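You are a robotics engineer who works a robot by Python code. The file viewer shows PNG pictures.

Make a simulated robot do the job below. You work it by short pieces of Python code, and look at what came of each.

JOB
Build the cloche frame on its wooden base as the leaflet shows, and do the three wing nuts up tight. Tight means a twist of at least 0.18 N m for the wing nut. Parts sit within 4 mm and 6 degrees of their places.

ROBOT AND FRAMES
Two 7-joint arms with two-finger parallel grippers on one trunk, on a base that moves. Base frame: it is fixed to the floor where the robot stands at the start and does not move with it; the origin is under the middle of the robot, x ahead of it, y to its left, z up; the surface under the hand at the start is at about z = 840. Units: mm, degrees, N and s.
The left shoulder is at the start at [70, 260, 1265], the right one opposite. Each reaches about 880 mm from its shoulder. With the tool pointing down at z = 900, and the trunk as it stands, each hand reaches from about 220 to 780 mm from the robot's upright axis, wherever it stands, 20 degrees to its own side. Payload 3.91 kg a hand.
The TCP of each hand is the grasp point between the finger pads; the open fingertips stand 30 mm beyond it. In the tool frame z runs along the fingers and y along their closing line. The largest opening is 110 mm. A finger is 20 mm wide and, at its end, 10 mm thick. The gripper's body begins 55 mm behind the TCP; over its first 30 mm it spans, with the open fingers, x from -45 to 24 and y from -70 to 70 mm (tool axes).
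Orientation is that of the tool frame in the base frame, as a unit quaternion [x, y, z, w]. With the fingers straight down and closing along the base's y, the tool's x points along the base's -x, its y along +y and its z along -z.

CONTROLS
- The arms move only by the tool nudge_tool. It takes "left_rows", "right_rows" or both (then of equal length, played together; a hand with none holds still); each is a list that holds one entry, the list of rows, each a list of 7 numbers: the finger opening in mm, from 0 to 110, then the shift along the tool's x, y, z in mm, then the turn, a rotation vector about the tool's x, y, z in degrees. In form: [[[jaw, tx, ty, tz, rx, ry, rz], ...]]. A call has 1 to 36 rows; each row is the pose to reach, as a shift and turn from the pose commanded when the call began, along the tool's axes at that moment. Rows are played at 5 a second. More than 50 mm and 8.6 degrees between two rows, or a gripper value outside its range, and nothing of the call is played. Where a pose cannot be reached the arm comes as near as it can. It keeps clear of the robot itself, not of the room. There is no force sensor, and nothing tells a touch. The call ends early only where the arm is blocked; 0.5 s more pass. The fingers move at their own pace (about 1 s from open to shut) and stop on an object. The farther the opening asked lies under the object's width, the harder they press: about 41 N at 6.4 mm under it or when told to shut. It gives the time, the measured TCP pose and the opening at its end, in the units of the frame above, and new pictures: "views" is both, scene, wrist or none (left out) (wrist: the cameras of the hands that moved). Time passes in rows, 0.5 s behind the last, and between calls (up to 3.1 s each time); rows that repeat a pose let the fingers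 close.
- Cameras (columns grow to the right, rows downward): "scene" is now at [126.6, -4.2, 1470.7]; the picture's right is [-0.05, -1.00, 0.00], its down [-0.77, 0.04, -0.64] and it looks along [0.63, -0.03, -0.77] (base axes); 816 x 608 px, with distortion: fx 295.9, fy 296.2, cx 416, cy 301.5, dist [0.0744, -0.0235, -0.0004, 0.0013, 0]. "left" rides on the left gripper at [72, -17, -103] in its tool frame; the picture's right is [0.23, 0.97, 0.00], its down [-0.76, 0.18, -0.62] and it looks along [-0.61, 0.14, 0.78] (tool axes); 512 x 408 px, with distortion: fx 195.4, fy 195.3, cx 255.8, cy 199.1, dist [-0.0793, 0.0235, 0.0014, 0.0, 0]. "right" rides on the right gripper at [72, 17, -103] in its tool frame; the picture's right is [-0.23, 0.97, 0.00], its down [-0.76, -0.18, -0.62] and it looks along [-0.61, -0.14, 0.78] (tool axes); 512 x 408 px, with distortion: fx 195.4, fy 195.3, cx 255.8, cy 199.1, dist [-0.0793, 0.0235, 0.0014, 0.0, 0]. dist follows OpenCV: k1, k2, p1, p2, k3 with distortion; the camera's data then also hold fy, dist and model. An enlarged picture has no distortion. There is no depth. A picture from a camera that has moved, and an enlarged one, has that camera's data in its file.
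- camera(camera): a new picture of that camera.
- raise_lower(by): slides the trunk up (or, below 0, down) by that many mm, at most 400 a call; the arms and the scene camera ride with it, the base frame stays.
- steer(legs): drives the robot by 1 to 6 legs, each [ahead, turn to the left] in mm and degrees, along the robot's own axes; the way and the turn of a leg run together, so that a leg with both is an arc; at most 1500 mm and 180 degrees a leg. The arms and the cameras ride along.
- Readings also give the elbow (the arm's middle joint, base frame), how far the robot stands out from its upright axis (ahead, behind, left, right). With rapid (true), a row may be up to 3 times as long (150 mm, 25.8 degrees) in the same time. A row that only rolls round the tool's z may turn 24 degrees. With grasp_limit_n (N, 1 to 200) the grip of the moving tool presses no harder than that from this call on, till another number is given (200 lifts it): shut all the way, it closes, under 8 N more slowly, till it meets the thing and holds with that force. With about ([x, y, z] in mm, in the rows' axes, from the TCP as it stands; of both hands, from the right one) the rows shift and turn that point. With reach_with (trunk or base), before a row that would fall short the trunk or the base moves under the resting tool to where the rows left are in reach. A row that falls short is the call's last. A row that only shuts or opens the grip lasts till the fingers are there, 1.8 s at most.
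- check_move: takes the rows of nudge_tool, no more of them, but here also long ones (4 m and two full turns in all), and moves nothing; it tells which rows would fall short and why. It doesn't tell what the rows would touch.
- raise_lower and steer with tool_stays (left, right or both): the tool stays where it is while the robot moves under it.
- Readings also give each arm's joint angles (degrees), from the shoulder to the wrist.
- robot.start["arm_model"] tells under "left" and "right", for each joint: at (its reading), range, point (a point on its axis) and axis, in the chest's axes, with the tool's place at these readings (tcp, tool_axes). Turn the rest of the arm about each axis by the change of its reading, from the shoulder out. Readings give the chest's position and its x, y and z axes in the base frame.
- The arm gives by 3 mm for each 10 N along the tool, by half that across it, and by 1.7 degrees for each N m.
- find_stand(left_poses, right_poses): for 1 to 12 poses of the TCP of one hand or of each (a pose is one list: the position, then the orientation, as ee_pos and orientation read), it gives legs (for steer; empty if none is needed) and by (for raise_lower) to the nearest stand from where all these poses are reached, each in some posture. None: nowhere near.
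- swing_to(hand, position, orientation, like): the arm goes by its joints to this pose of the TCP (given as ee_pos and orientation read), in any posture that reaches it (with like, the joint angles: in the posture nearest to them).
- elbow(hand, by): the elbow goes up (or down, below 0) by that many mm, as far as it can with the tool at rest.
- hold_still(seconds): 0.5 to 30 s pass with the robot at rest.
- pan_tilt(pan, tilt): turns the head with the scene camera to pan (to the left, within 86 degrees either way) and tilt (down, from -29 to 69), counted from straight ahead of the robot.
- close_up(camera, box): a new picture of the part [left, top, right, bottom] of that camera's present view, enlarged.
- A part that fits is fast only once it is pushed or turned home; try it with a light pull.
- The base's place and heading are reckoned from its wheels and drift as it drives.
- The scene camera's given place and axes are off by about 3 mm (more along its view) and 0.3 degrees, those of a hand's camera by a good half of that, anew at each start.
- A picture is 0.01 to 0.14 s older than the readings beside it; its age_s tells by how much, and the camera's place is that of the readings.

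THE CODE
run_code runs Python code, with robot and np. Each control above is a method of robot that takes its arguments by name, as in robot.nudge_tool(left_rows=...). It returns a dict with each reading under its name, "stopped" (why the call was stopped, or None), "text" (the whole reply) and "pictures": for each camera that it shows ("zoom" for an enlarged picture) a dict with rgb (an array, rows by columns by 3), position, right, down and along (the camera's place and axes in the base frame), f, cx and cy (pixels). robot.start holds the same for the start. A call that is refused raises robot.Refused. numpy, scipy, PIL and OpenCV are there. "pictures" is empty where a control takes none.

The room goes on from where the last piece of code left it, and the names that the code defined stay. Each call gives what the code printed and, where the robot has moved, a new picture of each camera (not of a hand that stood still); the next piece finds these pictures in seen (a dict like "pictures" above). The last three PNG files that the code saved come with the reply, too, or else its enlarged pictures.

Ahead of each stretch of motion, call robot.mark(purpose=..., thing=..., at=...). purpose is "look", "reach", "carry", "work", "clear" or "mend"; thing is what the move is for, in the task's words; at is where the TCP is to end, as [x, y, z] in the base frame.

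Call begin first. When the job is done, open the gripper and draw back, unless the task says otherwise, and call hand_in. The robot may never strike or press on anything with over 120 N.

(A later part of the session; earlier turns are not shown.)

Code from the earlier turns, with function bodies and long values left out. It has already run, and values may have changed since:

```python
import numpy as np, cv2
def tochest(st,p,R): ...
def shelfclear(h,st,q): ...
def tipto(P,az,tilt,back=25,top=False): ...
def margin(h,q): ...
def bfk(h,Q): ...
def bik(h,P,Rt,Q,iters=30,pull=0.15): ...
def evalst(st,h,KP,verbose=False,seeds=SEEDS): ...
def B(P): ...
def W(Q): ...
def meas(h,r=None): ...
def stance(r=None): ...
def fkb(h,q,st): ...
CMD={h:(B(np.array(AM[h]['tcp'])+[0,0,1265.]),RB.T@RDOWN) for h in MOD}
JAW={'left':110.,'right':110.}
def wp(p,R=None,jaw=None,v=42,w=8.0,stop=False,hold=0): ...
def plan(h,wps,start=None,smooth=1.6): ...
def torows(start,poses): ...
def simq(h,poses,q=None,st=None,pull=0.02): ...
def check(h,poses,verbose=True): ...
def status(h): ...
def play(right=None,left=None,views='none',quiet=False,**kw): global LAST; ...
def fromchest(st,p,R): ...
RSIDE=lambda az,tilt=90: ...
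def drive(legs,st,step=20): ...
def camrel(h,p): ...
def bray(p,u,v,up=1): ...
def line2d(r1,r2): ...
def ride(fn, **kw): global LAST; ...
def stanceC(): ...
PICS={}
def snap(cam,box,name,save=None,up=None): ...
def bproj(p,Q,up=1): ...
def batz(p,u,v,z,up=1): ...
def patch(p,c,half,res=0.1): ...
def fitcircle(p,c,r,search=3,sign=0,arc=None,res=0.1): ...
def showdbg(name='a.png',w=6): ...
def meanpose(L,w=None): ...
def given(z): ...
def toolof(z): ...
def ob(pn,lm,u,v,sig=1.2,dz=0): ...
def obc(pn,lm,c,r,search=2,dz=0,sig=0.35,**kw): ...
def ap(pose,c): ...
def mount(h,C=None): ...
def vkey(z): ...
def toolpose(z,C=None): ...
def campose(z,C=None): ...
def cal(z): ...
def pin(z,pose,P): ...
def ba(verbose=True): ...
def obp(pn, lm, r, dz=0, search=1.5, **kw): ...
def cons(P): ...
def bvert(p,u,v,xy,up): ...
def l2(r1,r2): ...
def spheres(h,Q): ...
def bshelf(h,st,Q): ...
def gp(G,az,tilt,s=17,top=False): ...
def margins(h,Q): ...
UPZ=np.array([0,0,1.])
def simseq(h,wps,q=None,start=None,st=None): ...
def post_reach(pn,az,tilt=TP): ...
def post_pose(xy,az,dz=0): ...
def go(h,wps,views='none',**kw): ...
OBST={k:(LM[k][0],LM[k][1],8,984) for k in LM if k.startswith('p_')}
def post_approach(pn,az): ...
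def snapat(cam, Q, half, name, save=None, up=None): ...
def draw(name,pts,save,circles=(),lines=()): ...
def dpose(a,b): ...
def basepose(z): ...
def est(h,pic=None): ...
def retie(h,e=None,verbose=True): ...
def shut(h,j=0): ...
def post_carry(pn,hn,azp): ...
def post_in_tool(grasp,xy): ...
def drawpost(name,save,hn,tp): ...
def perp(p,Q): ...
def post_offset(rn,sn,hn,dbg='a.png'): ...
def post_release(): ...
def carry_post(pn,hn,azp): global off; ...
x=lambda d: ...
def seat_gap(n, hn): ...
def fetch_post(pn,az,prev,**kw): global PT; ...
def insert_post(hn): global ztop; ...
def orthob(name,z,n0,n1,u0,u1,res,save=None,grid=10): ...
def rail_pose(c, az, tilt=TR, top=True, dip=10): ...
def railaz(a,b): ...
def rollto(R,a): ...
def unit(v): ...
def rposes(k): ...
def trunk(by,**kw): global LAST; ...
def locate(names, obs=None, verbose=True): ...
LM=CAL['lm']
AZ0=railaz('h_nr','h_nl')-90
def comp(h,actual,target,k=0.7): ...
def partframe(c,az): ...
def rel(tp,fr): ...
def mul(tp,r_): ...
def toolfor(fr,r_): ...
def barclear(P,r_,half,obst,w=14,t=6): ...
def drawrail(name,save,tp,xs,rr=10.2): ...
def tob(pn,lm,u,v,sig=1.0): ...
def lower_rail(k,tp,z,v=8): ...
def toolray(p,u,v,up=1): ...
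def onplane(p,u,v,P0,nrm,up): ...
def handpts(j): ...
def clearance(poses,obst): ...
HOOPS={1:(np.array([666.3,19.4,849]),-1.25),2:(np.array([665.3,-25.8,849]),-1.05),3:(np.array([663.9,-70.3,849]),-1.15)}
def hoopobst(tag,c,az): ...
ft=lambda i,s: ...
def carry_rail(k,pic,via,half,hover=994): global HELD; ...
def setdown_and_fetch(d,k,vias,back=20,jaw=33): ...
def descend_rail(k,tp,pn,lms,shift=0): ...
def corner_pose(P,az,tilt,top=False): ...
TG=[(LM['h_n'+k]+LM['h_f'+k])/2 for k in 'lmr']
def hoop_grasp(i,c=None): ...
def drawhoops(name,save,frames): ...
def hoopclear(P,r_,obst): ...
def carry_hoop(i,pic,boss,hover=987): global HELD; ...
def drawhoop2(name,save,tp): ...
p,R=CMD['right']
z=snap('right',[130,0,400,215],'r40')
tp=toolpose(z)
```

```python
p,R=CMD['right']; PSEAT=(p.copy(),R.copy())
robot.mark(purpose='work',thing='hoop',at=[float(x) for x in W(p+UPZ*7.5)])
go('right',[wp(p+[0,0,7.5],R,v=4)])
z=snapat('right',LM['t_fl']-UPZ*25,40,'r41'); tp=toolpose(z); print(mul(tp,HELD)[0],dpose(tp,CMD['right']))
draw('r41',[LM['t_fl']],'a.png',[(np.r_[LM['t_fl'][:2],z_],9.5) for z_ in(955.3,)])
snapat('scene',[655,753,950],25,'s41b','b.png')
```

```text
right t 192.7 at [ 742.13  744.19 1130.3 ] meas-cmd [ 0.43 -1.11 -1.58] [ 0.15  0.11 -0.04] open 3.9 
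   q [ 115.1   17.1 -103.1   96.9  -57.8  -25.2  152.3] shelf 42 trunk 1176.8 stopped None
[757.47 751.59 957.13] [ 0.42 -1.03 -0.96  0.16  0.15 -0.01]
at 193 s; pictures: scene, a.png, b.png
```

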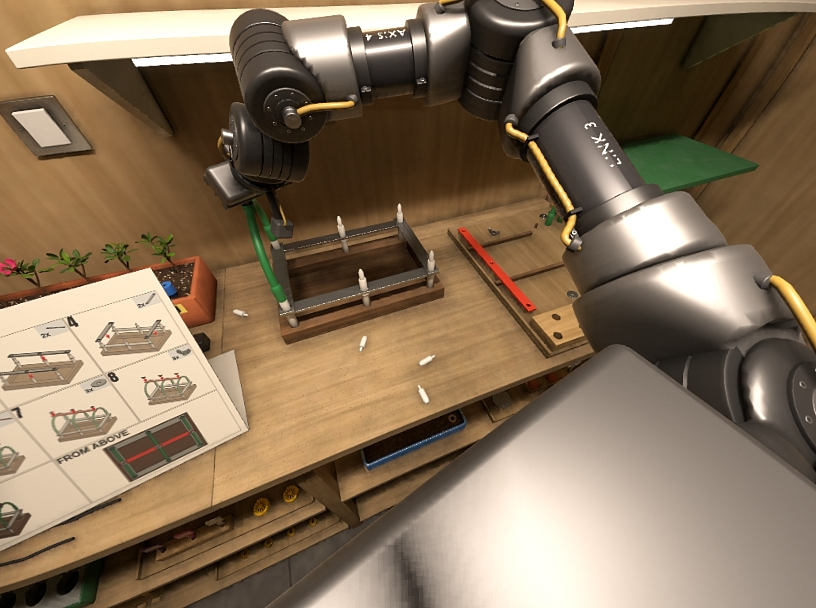

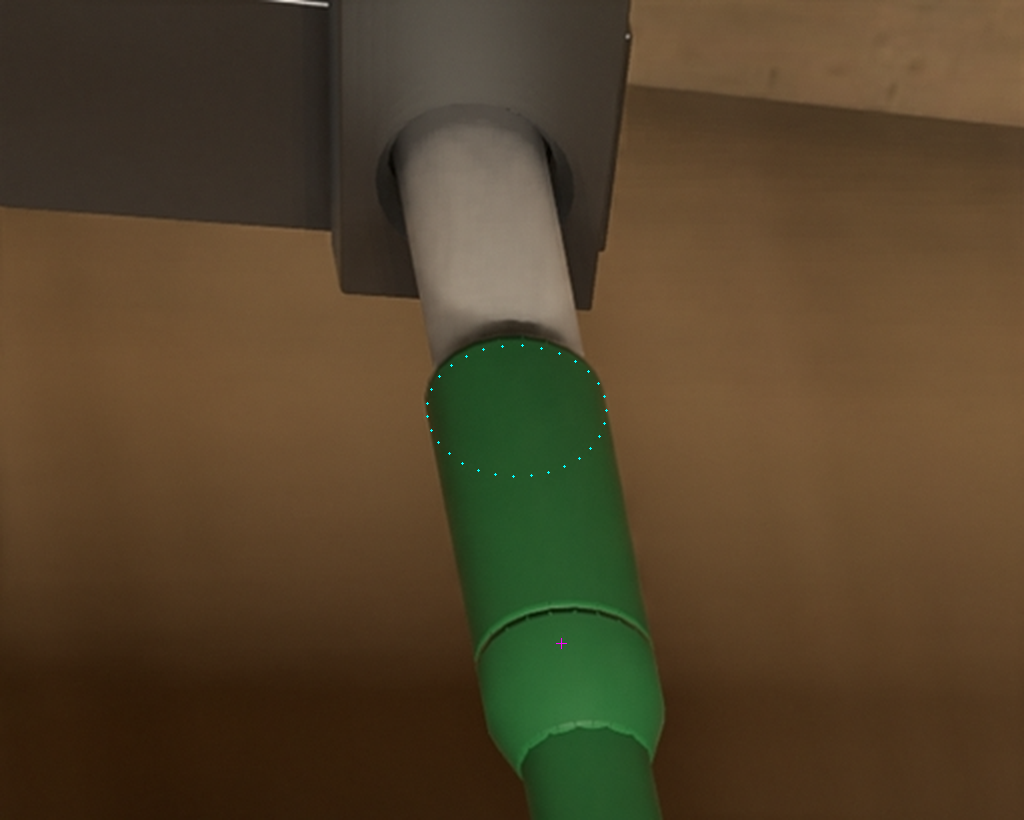

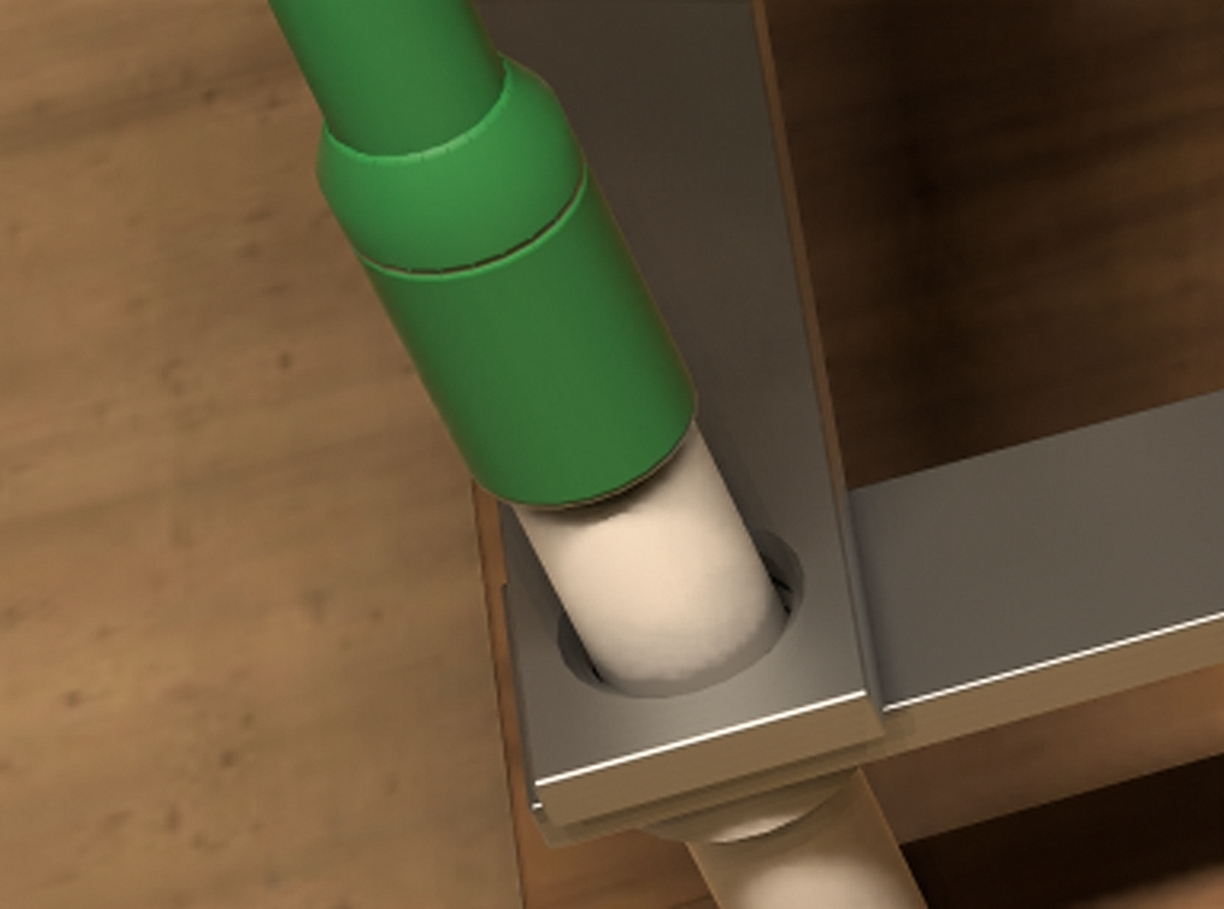

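```python
print(HOOPS); print([k for k in OBST if '_' not in k], set(k.split('_')[0] for k in OBST))
OBST.update(hoopobst('frame1',np.r_[TG[0][:2],954.7],AZ0))
boss2=np.array([665.8,-26.1,995.]); 
pg,Rg=hoop_grasp(2,boss2); pre=pg-Rg[:,2]*32+UPZ*6
p1,R1=CMD['right']; p1=p1-UPZ*3.5
P1=plan('right',[wp(p1,v=4)])+[(p1,R1,22)]; JAW['right']=22
P=plan('right',[wp(p1-R1[:,2]*25+UPZ*6,v=22),wp(p1-R1[:,2]*55+[0,-40,0]),wp([660,300,1120]),wp(pre+[-25,25,35],Rg,24),wp(pre,Rg,24,v=22)],start=(p1,R1),smooth=2.0); JAW['right']=0
Q,E,S=simq('right',P1+P); print(len(P1),len(P),'err',E.max().round(1),margins('right',Q).round(),'shelf',S.min().round(),clearance(P[3:],OBST),clearance(P[:3],OBST)); cm=check('right',P1+P)
for q in P[:5]: print(clearance([q],OBST))
print(pg,pre)
```

```text
{1: (array([667.2,  18.7, 849. ]), -1.25), 2: (array([666. , -26.1, 849. ]), -1.05), 3: (array([664.4, -70.7, 849. ]), -1.15)}
[] {'hoop3', 'h', 'hoop2'}
3 24 err 0.0 [52. 40. 44. 18. 14. 84. 15.] shelf 40.0 (12.9, 20, 'hoop3_0') (0.5, 0, 'frame1_0')
right 27 rows | every row is in reach | sim err 0.0 shelf min 40 at 5 q [105.  93. -90.  51. -65.  31.  47.]
(0.5, 0, 'frame1_0')
(6.5, 0, 'frame1_0')
(30.0, 0, 'frame1_-25')
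(57.8, 0, 'frame1_-35')
(93.1, 0, 'frame1_-35')
[ 649.46  -32.05 1022.72] [ 625.13  -40.9  1047.53]
at 193 s; pictures: scene
```

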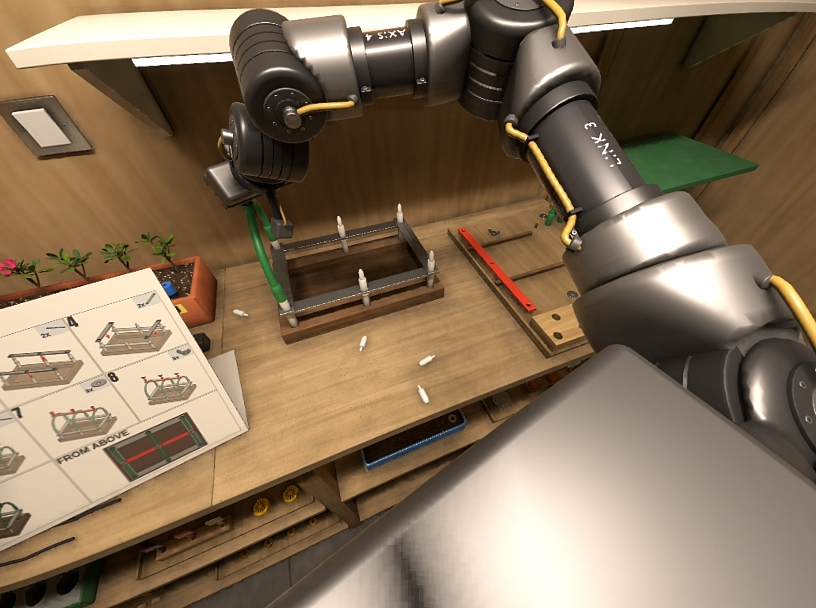

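```python
play(right=P1)
robot.mark(purpose='reach',thing='hoop',at=[float(x) for x in W(pg)])
play(right=P)
z=snap('right',[130,0,400,215],'r42'); print(dpose(toolpose(z),CMD['right']))
HFR={2:partframe(boss2-UPZ*146.5,HOOPS[2][1]),3:partframe(np.array([664.5,-71,995.2])-UPZ*146.5,HOOPS[3][1])}
drawhoops('r42','a.png',list(HFR.values()))
snapat('scene',[760,720,1030],90,'s42'); drawhoops('s42','b.png',[partframe([*TG[0][:2],954.4],AZ0)])
snapat('scene',[665,-40,950],60,'s42b'); drawhoops('s42b','c.png',list(HFR.values()))
```

```text
right t 193.7 at [ 742.78  744.45 1128.1 ] meas-cmd [ 1.08 -0.85 -0.28] [ 0.05  0.07 -0.09] open 22.3 
   q [ 114.9   17.1 -103.2   97.   -57.7  -25.5  152.3] shelf 42 trunk 1176.9 stopped None
right t 199.2 at [ 624.94  -42.08 1048.6 ] meas-cmd [-0.19 -1.17  1.07] [0.07 0.13 0.17] open 23.2 
   q [113.4  92.1 -97.6  49.6 -65.9  30.8  45.4] shelf 173 trunk 1177.7 stopped None
[ 0.16 -0.48  0.23  0.08  0.12  0.15]
at 199 s; pictures: scene, right, a.png, b.png, c.png
```

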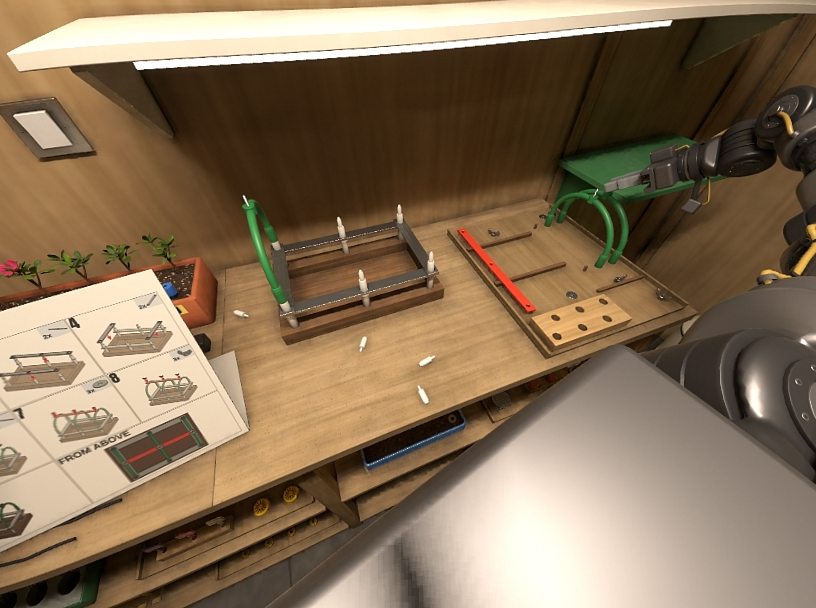

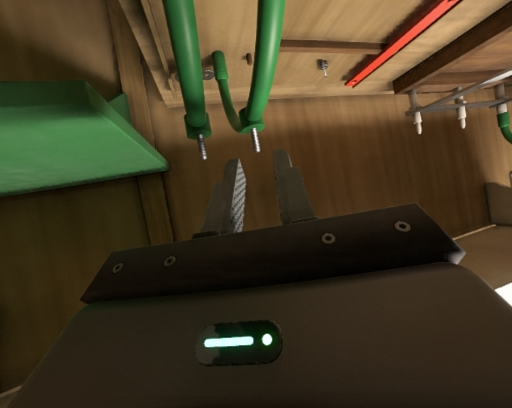

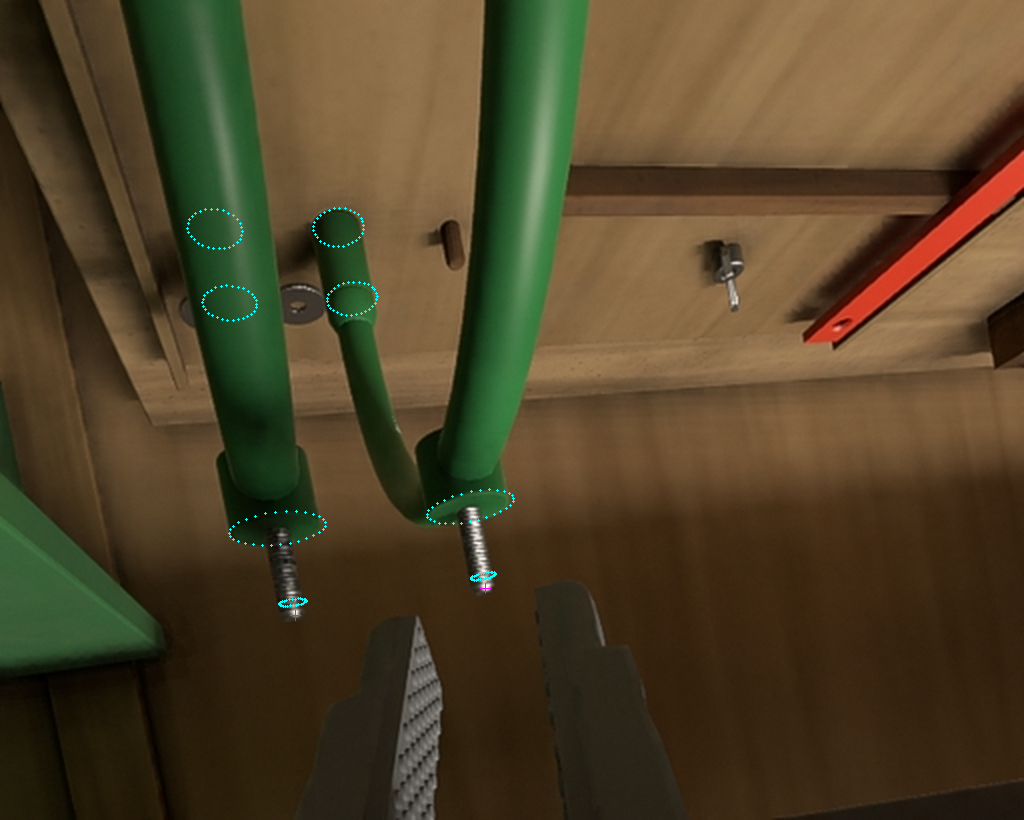

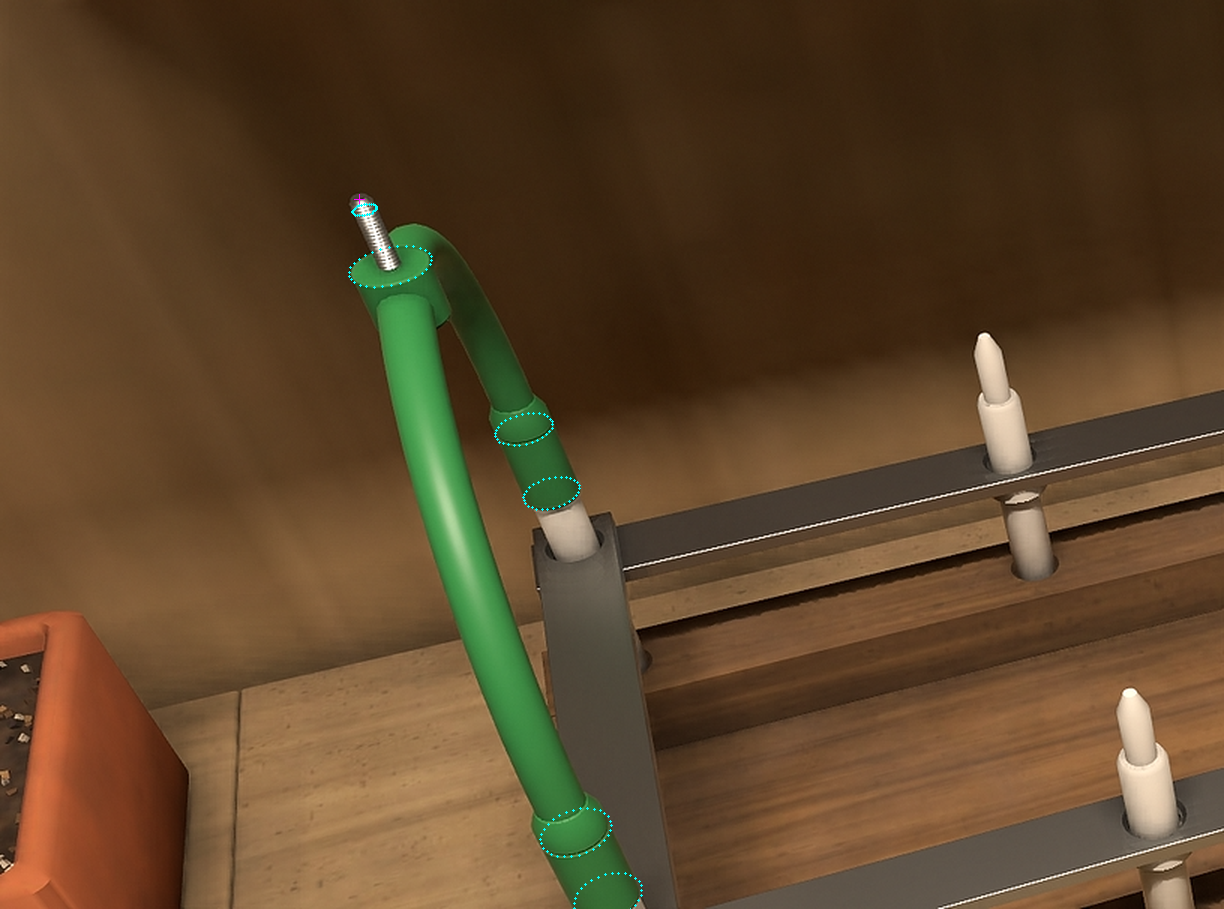

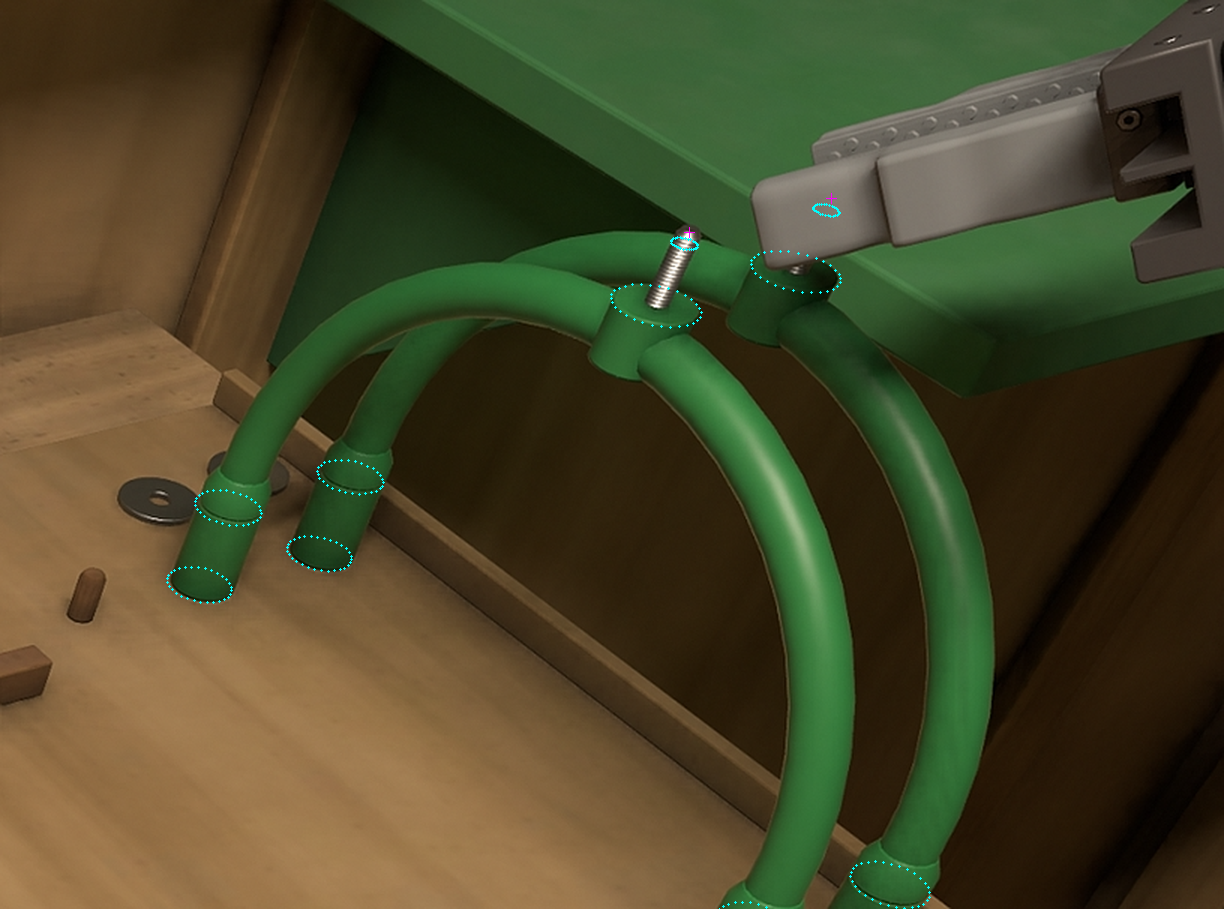

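```python
tp=toolpose(PICS['r42']); p,R=comp('right',tp,(pg,Rg),0.7)
go('right',[wp(p-R[:,2]*14+UPZ*1.5,R,19,v=12),wp(p,R,18,v=7)])
z=snap('right',[170,60,340,195],'r43'); tp=toolpose(z); print(dpose(tp,(pg,Rg)))
drawhoops('r43','a.png',list(HFR.values()))
snapat('scene',[665,-30,1000],30,'s43'); drawhoops('s43','b.png',list(HFR.values()))
```

```text
right t 201.3 at [ 648.38  -33.1  1022.3 ] meas-cmd [-0.96 -1.39 -0.26] [-0.02 -0.11  0.01] open 17.9 
   q [ 108.9   91.5 -103.7   53.8  -52.6   34.1   54.4] shelf 181 trunk 1177.7 stopped None
[-0.58 -0.33 -0.53 -0.06 -0.13 -0.05]
at 201 s; pictures: scene, right, a.png, b.png
```

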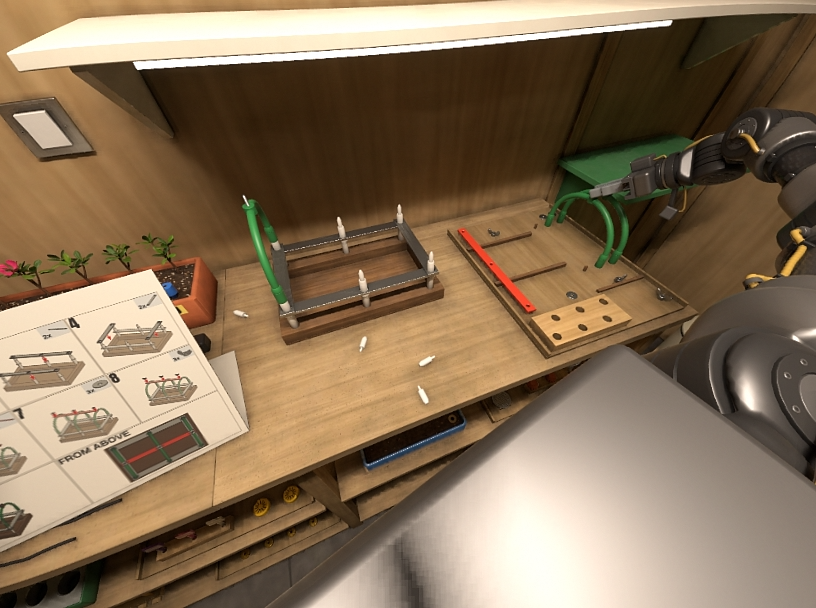

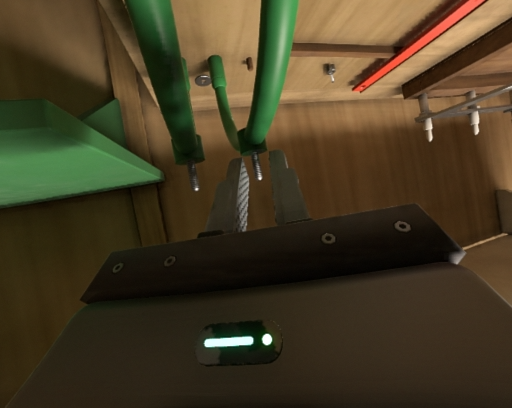

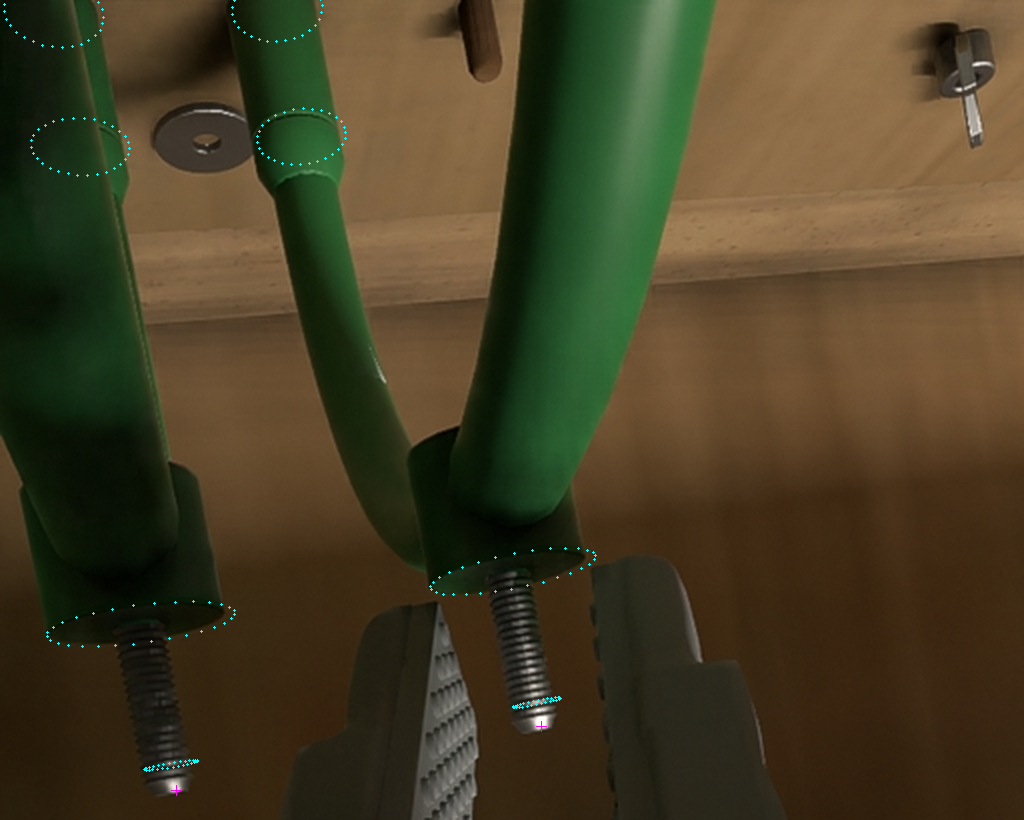

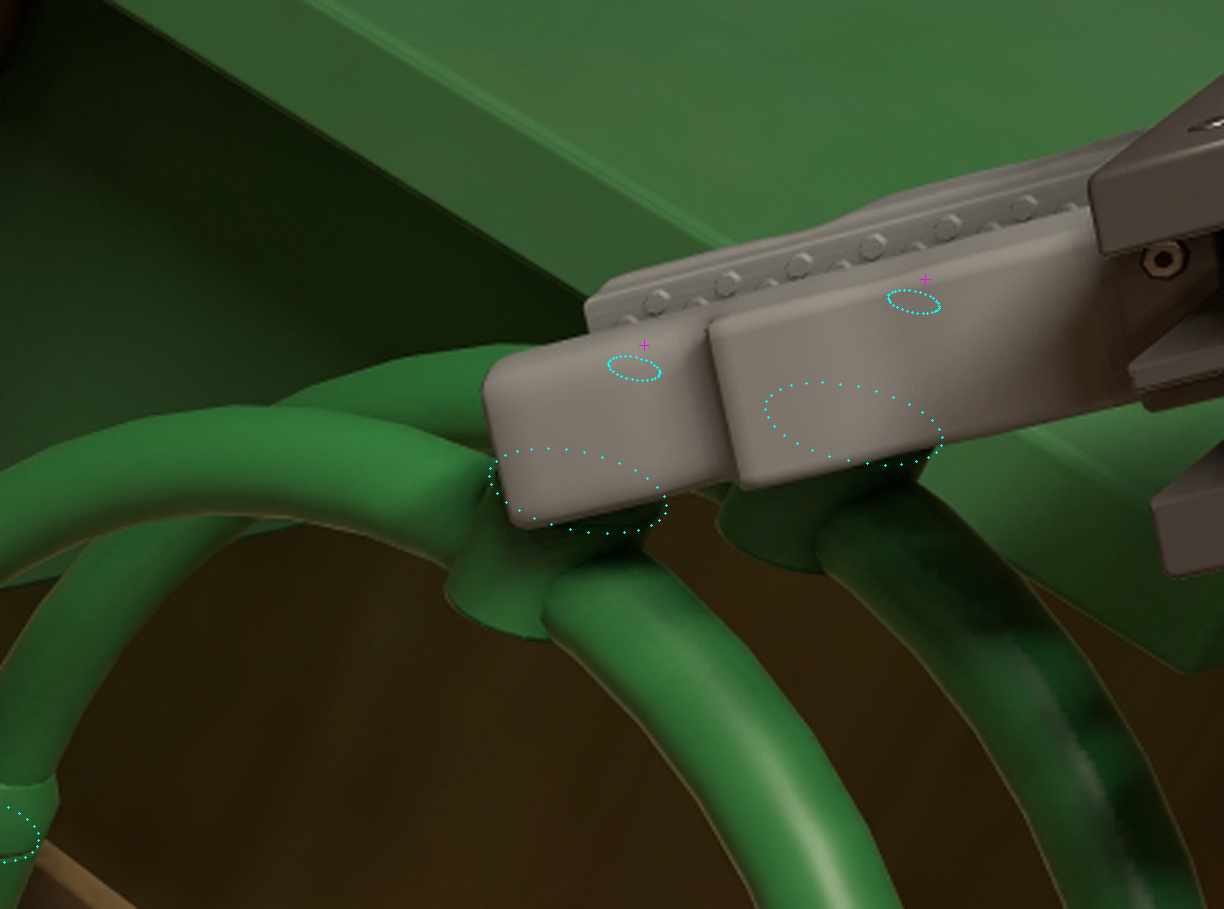

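```python
def carry_hoop(i,pic,boss,hover=987):
    global HELD
    tp=toolpose(PICS[pic]); HELD=rel(tp,partframe(np.array(boss)-UPZ*146,HOOPS[i][1])); b=HELD[0]+HELD[1]@[0,0,146]; print('boss in tool',b); HELD=(HELD[0]-[0,b[1],0],HELD[1])
    for k in list(OBST):
        if k.startswith('hoop%d'%i): OBST.pop(k)
    p,R=CMD['right']; p2,R2=toolfor(partframe([*TG[i-1][:2],hover],AZ0),HELD); JAW['right']=0
    P=plan('right',[wp(p+UPZ*24,v=11),wp(p+[0,8,58],v=24),wp([p[0]+35,285,p2[2]+5],v=36),wp(p2+[-3,-30,4],R2,v=36),wp(p2,R2,v=15)],smooth=2.0)
    Q,E,S=simq('right',P); bc=hoopclear(P,HELD,OBST); hc=clearance([(a,b,6) for a,b,c in P],OBST); print(len(P),'err',E.max().round(1),margins('right',Q).round(),'shelf',S.min().round(),bc,hc); cm=check('right',P)
    assert E.max()<2 and S.min()>8 and bc[0]>5 and hc[0]>4 and 'every' in cm['text']
    robot.mark(purpose='carry',thing='hoop',at=[float(x) for x in W(p2-UPZ*33)])
    play(right=shut('right')+P)
carry_hoop(2,'r43',boss2+[0,-0.4,0])
z=snap('right',[130,0,400,215],'r44'); tp=toolpose(z); print(mul(tp,HELD)[0]-np.r_[TG[1][:2],0],dpose(tp,CMD['right']))
drawhoop2('r44','a.png',tp)
snapat('scene',[756,590,1010],90,'s44'); drawhoop2('s44','b.png',tp)
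```

```text
boss in tool [11.52 -0.2  30.46]
25 err 0.0 [52. 52. 44. 26. 15. 81. 23.] shelf 29.0 (8.5, 23, 'h_nm') (12.3, 0, 'hoop3_0')
right 25 rows | every row is in reach | sim err 0.0 shelf min 29 at 20 q [114.  39. -93. 110. -69. -26. 149.]
right t 207.3 at [ 739.56  586.59 1161.4 ] meas-cmd [0.69 1.01 1.2 ] [-0.02  0.1  -0.08] open 4.0 
   q [117.5  38.5 -98.4 110.3 -64.9 -24.4 149.6] shelf 33 trunk 1176.7 stopped None
[  0.27   0.79 987.34] [ 0.61  0.8   0.37 -0.    0.11  0.01]
at 207 s; pictures: scene, right, a.png, b.png
```

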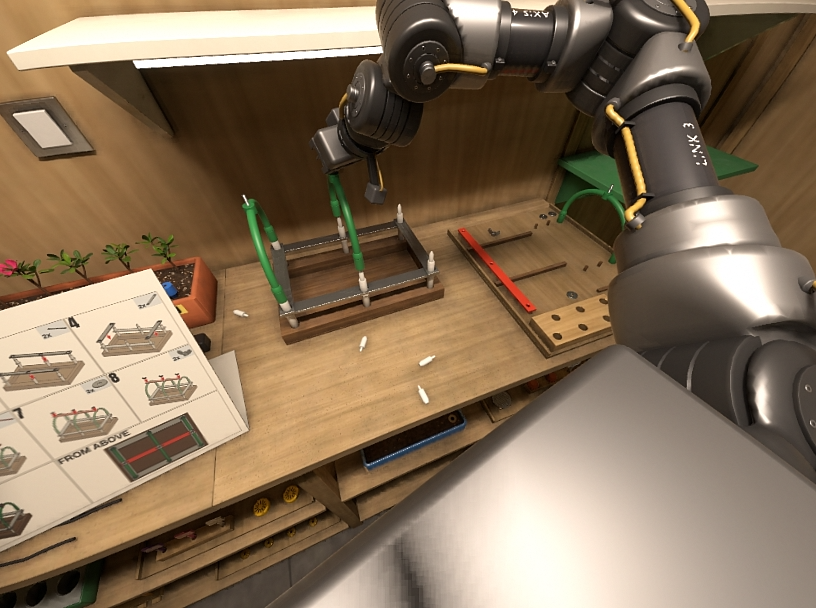

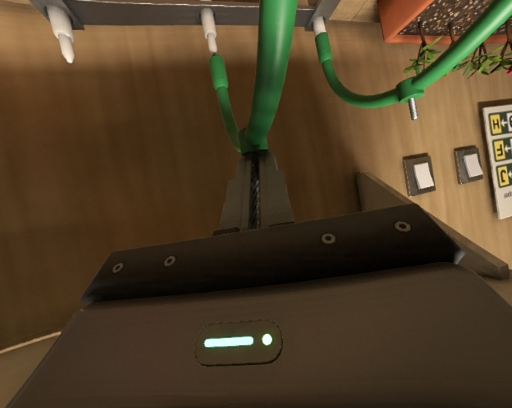

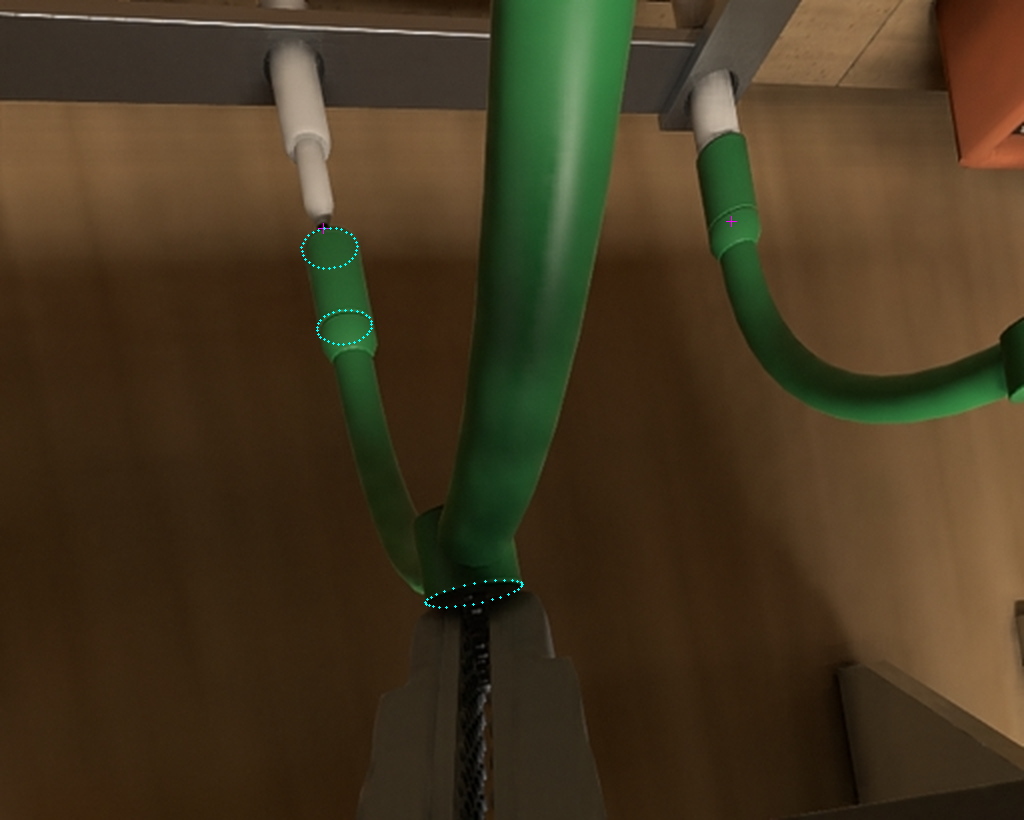

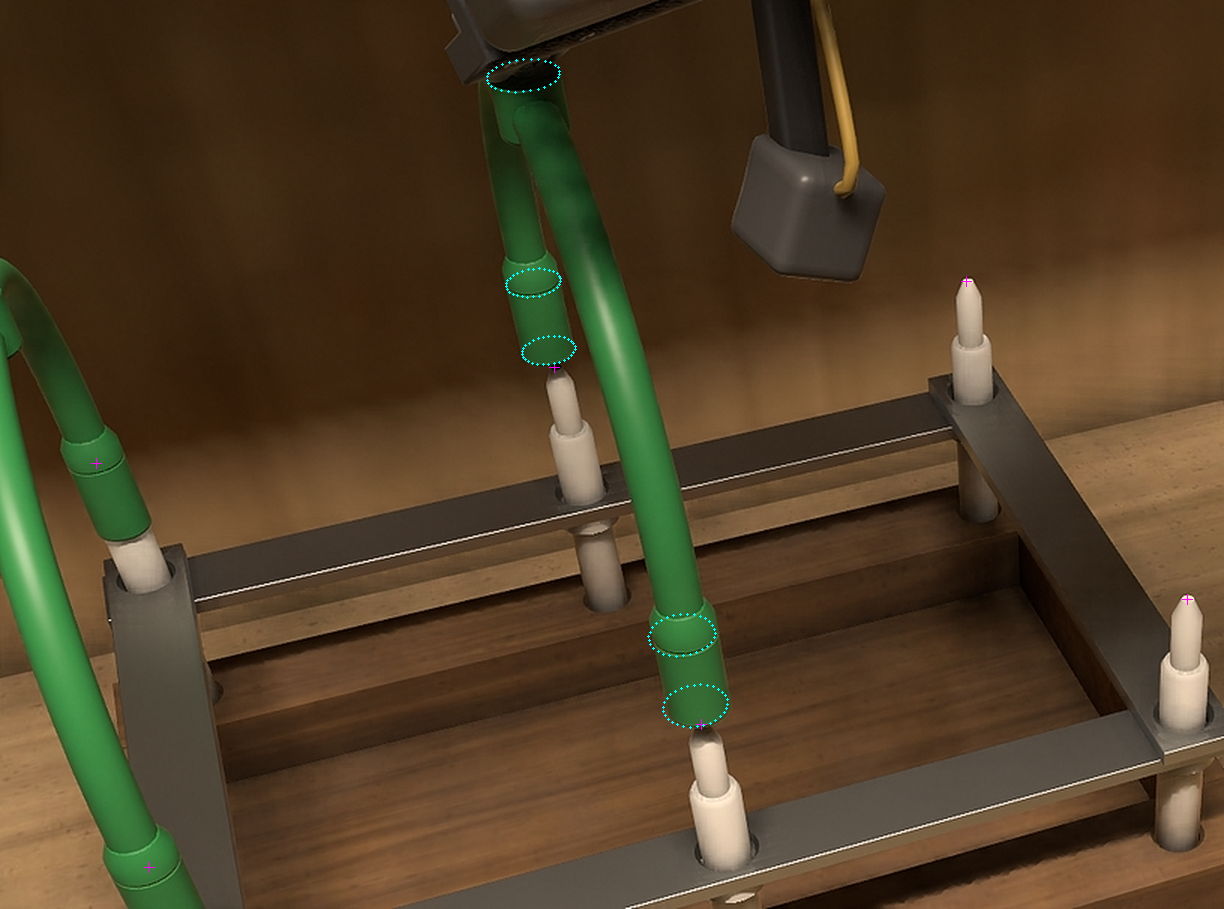

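```python
def seat_hoop(i,tp,tag):
    p,R=comp('right',tp,toolfor(partframe([*TG[i-1][:2],967],AZ0),HELD),0.85)
    go('right',[wp(p+UPZ*16,R,v=5),wp(p,R,v=7)])
    z=snap('right',[130,0,400,215],'r'+tag+'a'); tp=toolpose(z); f=mul(tp,HELD)[0]; print(f-np.r_[TG[i-1][:2],0],dpose(tp,CMD['right']))
    assert f[2]<969.5
    go('right',[wp(p-UPZ*(f[2]-953.0),R,v=6)])
    z=snap('right',[130,0,400,215],'r'+tag); tp=toolpose(z); print(mul(tp,HELD)[0]-np.r_[TG[i-1][:2],0],dpose(tp,CMD['right']))
    drawhoop2('r'+tag,'a.png',tp)
    snapat('scene',np.r_[TG[i-1][:2],990],70,'s'+tag); drawhoop2('s'+tag,'b.png',tp)
seat_hoop(2,tp,'45')
```

```text
right t 208.8 at [ 738.09  584.83 1140.8 ] meas-cmd [-0.25 -0.07  0.92] [0.2  0.17 0.03] open 3.9 
   q [ 116.2   39.1 -100.1  111.8  -62.9  -26.7  149.8] shelf 52 trunk 1176.8 stopped None
[ -1.07  -0.29 967.36] [-0.39 -0.01  0.68  0.13  0.15  0.01]
right t 210.0 at [ 738.44  586.69 1128.7 ] meas-cmd [0.09 1.79 3.18] [0.2  0.17 0.03] open 3.9 
   q [ 114.6   39.4 -100.3  112.3  -61.9  -28.3  149.3] shelf 50 trunk 1176.9 stopped None
[ -0.84   0.35 955.5 ] [-0.12  0.45  3.18  0.19  0.16  0.01]
at 210 s; pictures: scene, right, a.png, b.png
```

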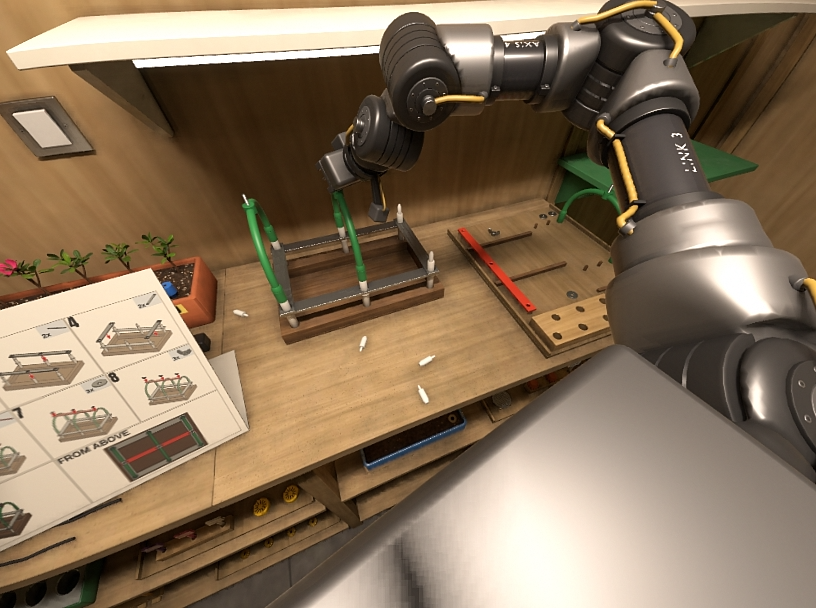

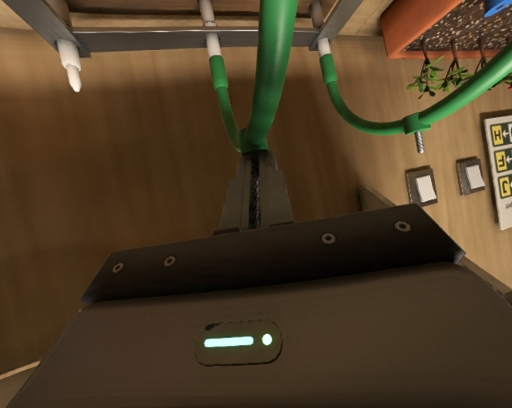

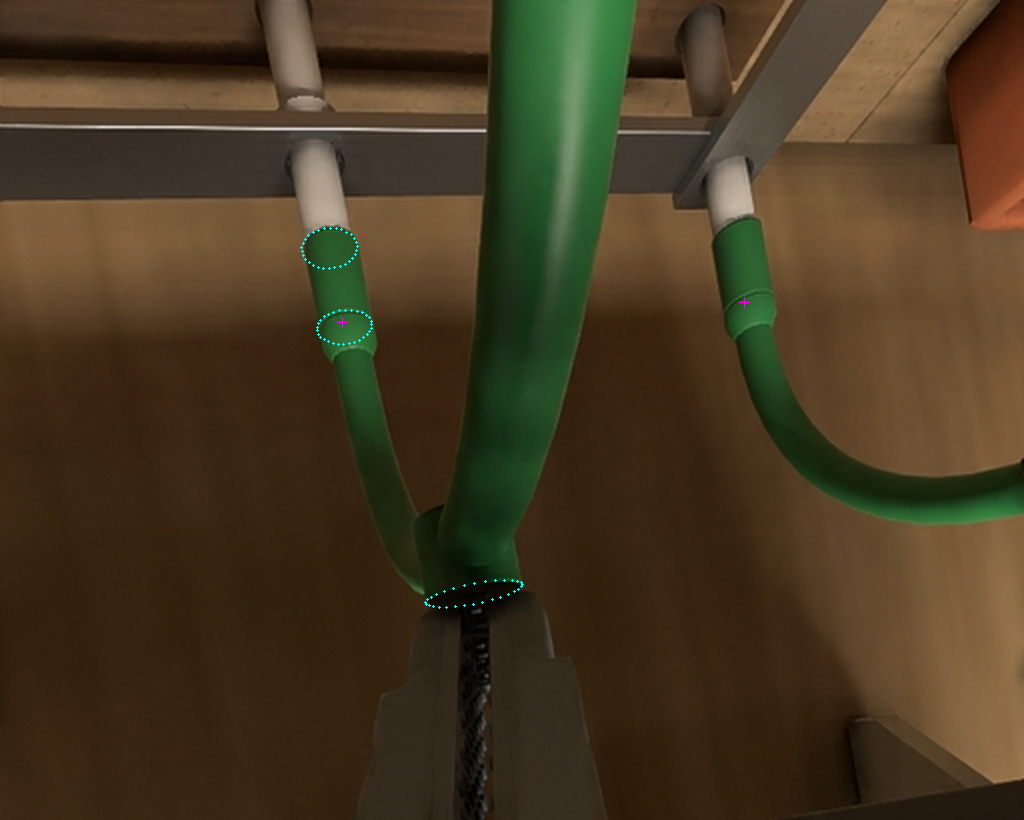

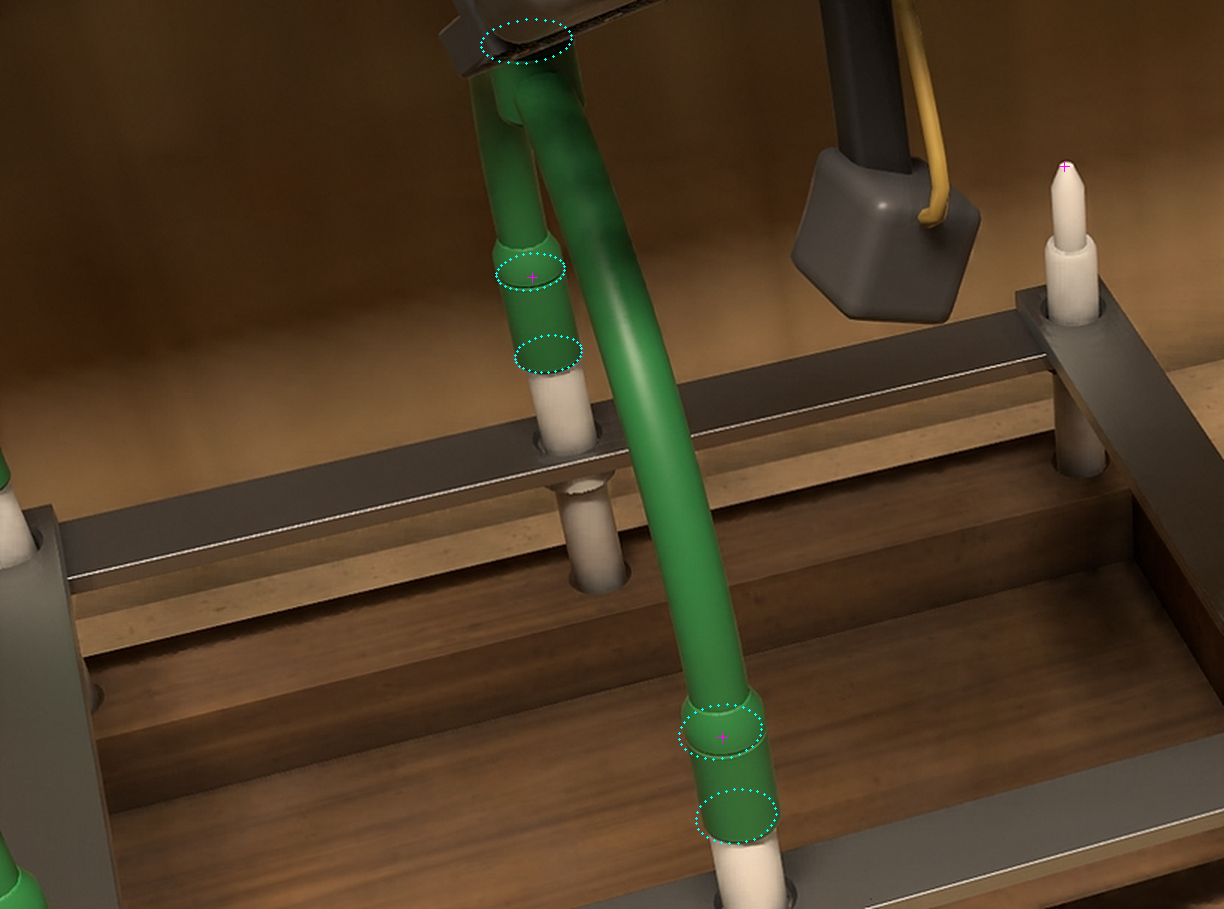

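```python
OBST.update(hoopobst('frame2',np.r_[TG[1][:2],954.7],AZ0))
boss3=np.array([664.5,-71.4,995.2])
pg,Rg=hoop_grasp(3,boss3); pre=pg-Rg[:,2]*32+UPZ*6
p1,R1=CMD['right']; p1=p1+UPZ*1.5
P1=[(p1,R1,22)]; JAW['right']=22
P=plan('right',[wp(p1-R1[:,2]*25+UPZ*6,v=22),wp(p1-R1[:,2]*55+[0,-40,0]),wp([650,250,1120]),wp(pre+[-25,25,35],Rg,24),wp(pre,Rg,24,v=22)],start=(p1,R1),smooth=2.0); JAW['right']=0
Q,E,S=simq('right',P1+P); c=clearance(P[2:],OBST); print(len(P1),len(P),'err',E.max().round(1),margins('right',Q).round(),'shelf',S.min().round(),c); cm=check('right',P1+P)
X=handpts(18)@Rg.T+pg; m_=(X[:,0]>640)&(X[:,1]<-131); print('over green shelf',m_.sum(), X[X[:,1]<-125][:,0].max() if (X[:,1]<-125).any() else None, X[:,2].min())
assert E.max()<2 and S.min()>8 and c[0]>4 and 'every' in cm['text']
robot.mark(purpose='clear',thing='hoop',at=[float(x) for x in W(p1)])
play(right=P1)
robot.mark(purpose='reach',thing='hoop',at=[float(x) for x in W(pg)])
play(right=P)
z=snap('right',[130,0,400,215],'r46'); print(dpose(toolpose(z),CMD['right']))
HFR={3:partframe(boss3-UPZ*146.5,HOOPS[3][1])}
drawhoops('r46','a.png',list(HFR.values()))
snapat('scene',[665,-60,950],60,'s46b'); drawhoops('s46b','c.png',list(HFR.values()))
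```

```text
1 21 err 0.0 [49. 45. 47. 18. 13. 84. 20.] shelf 47.0 (18.8, 18, 'hoop3_0')
right 22 rows | every row is in reach | sim err 0.0 shelf min 47 at 3 q [106.  88. -89.  35. -68.  31.  40.]
over green shelf 0 631.6852022701842 997.2
right t 210.9 at [ 739.1   584.47 1126.9 ] meas-cmd [ 0.75 -0.43 -0.12] [0.2  0.17 0.03] open 22.1 
   q [ 114.6   39.4 -100.3  112.3  -61.9  -28.4  149.3] shelf 50 trunk 1176.7 stopped None
right t 215.6 at [ 622.38  -81.31 1047.3 ] meas-cmd [-0.13  0.56 -0.43] [ 0.01 -0.    0.07] open 23.1 
   q [109.7  88.8 -94.6  37.7 -66.   31.5  42.2] shelf 179 trunk 1179.7 stopped None
[-0.22 -0.   -0.52 -0.05  0.02 -0.01]
at 216 s; pictures: scene, right, a.png, c.png
```

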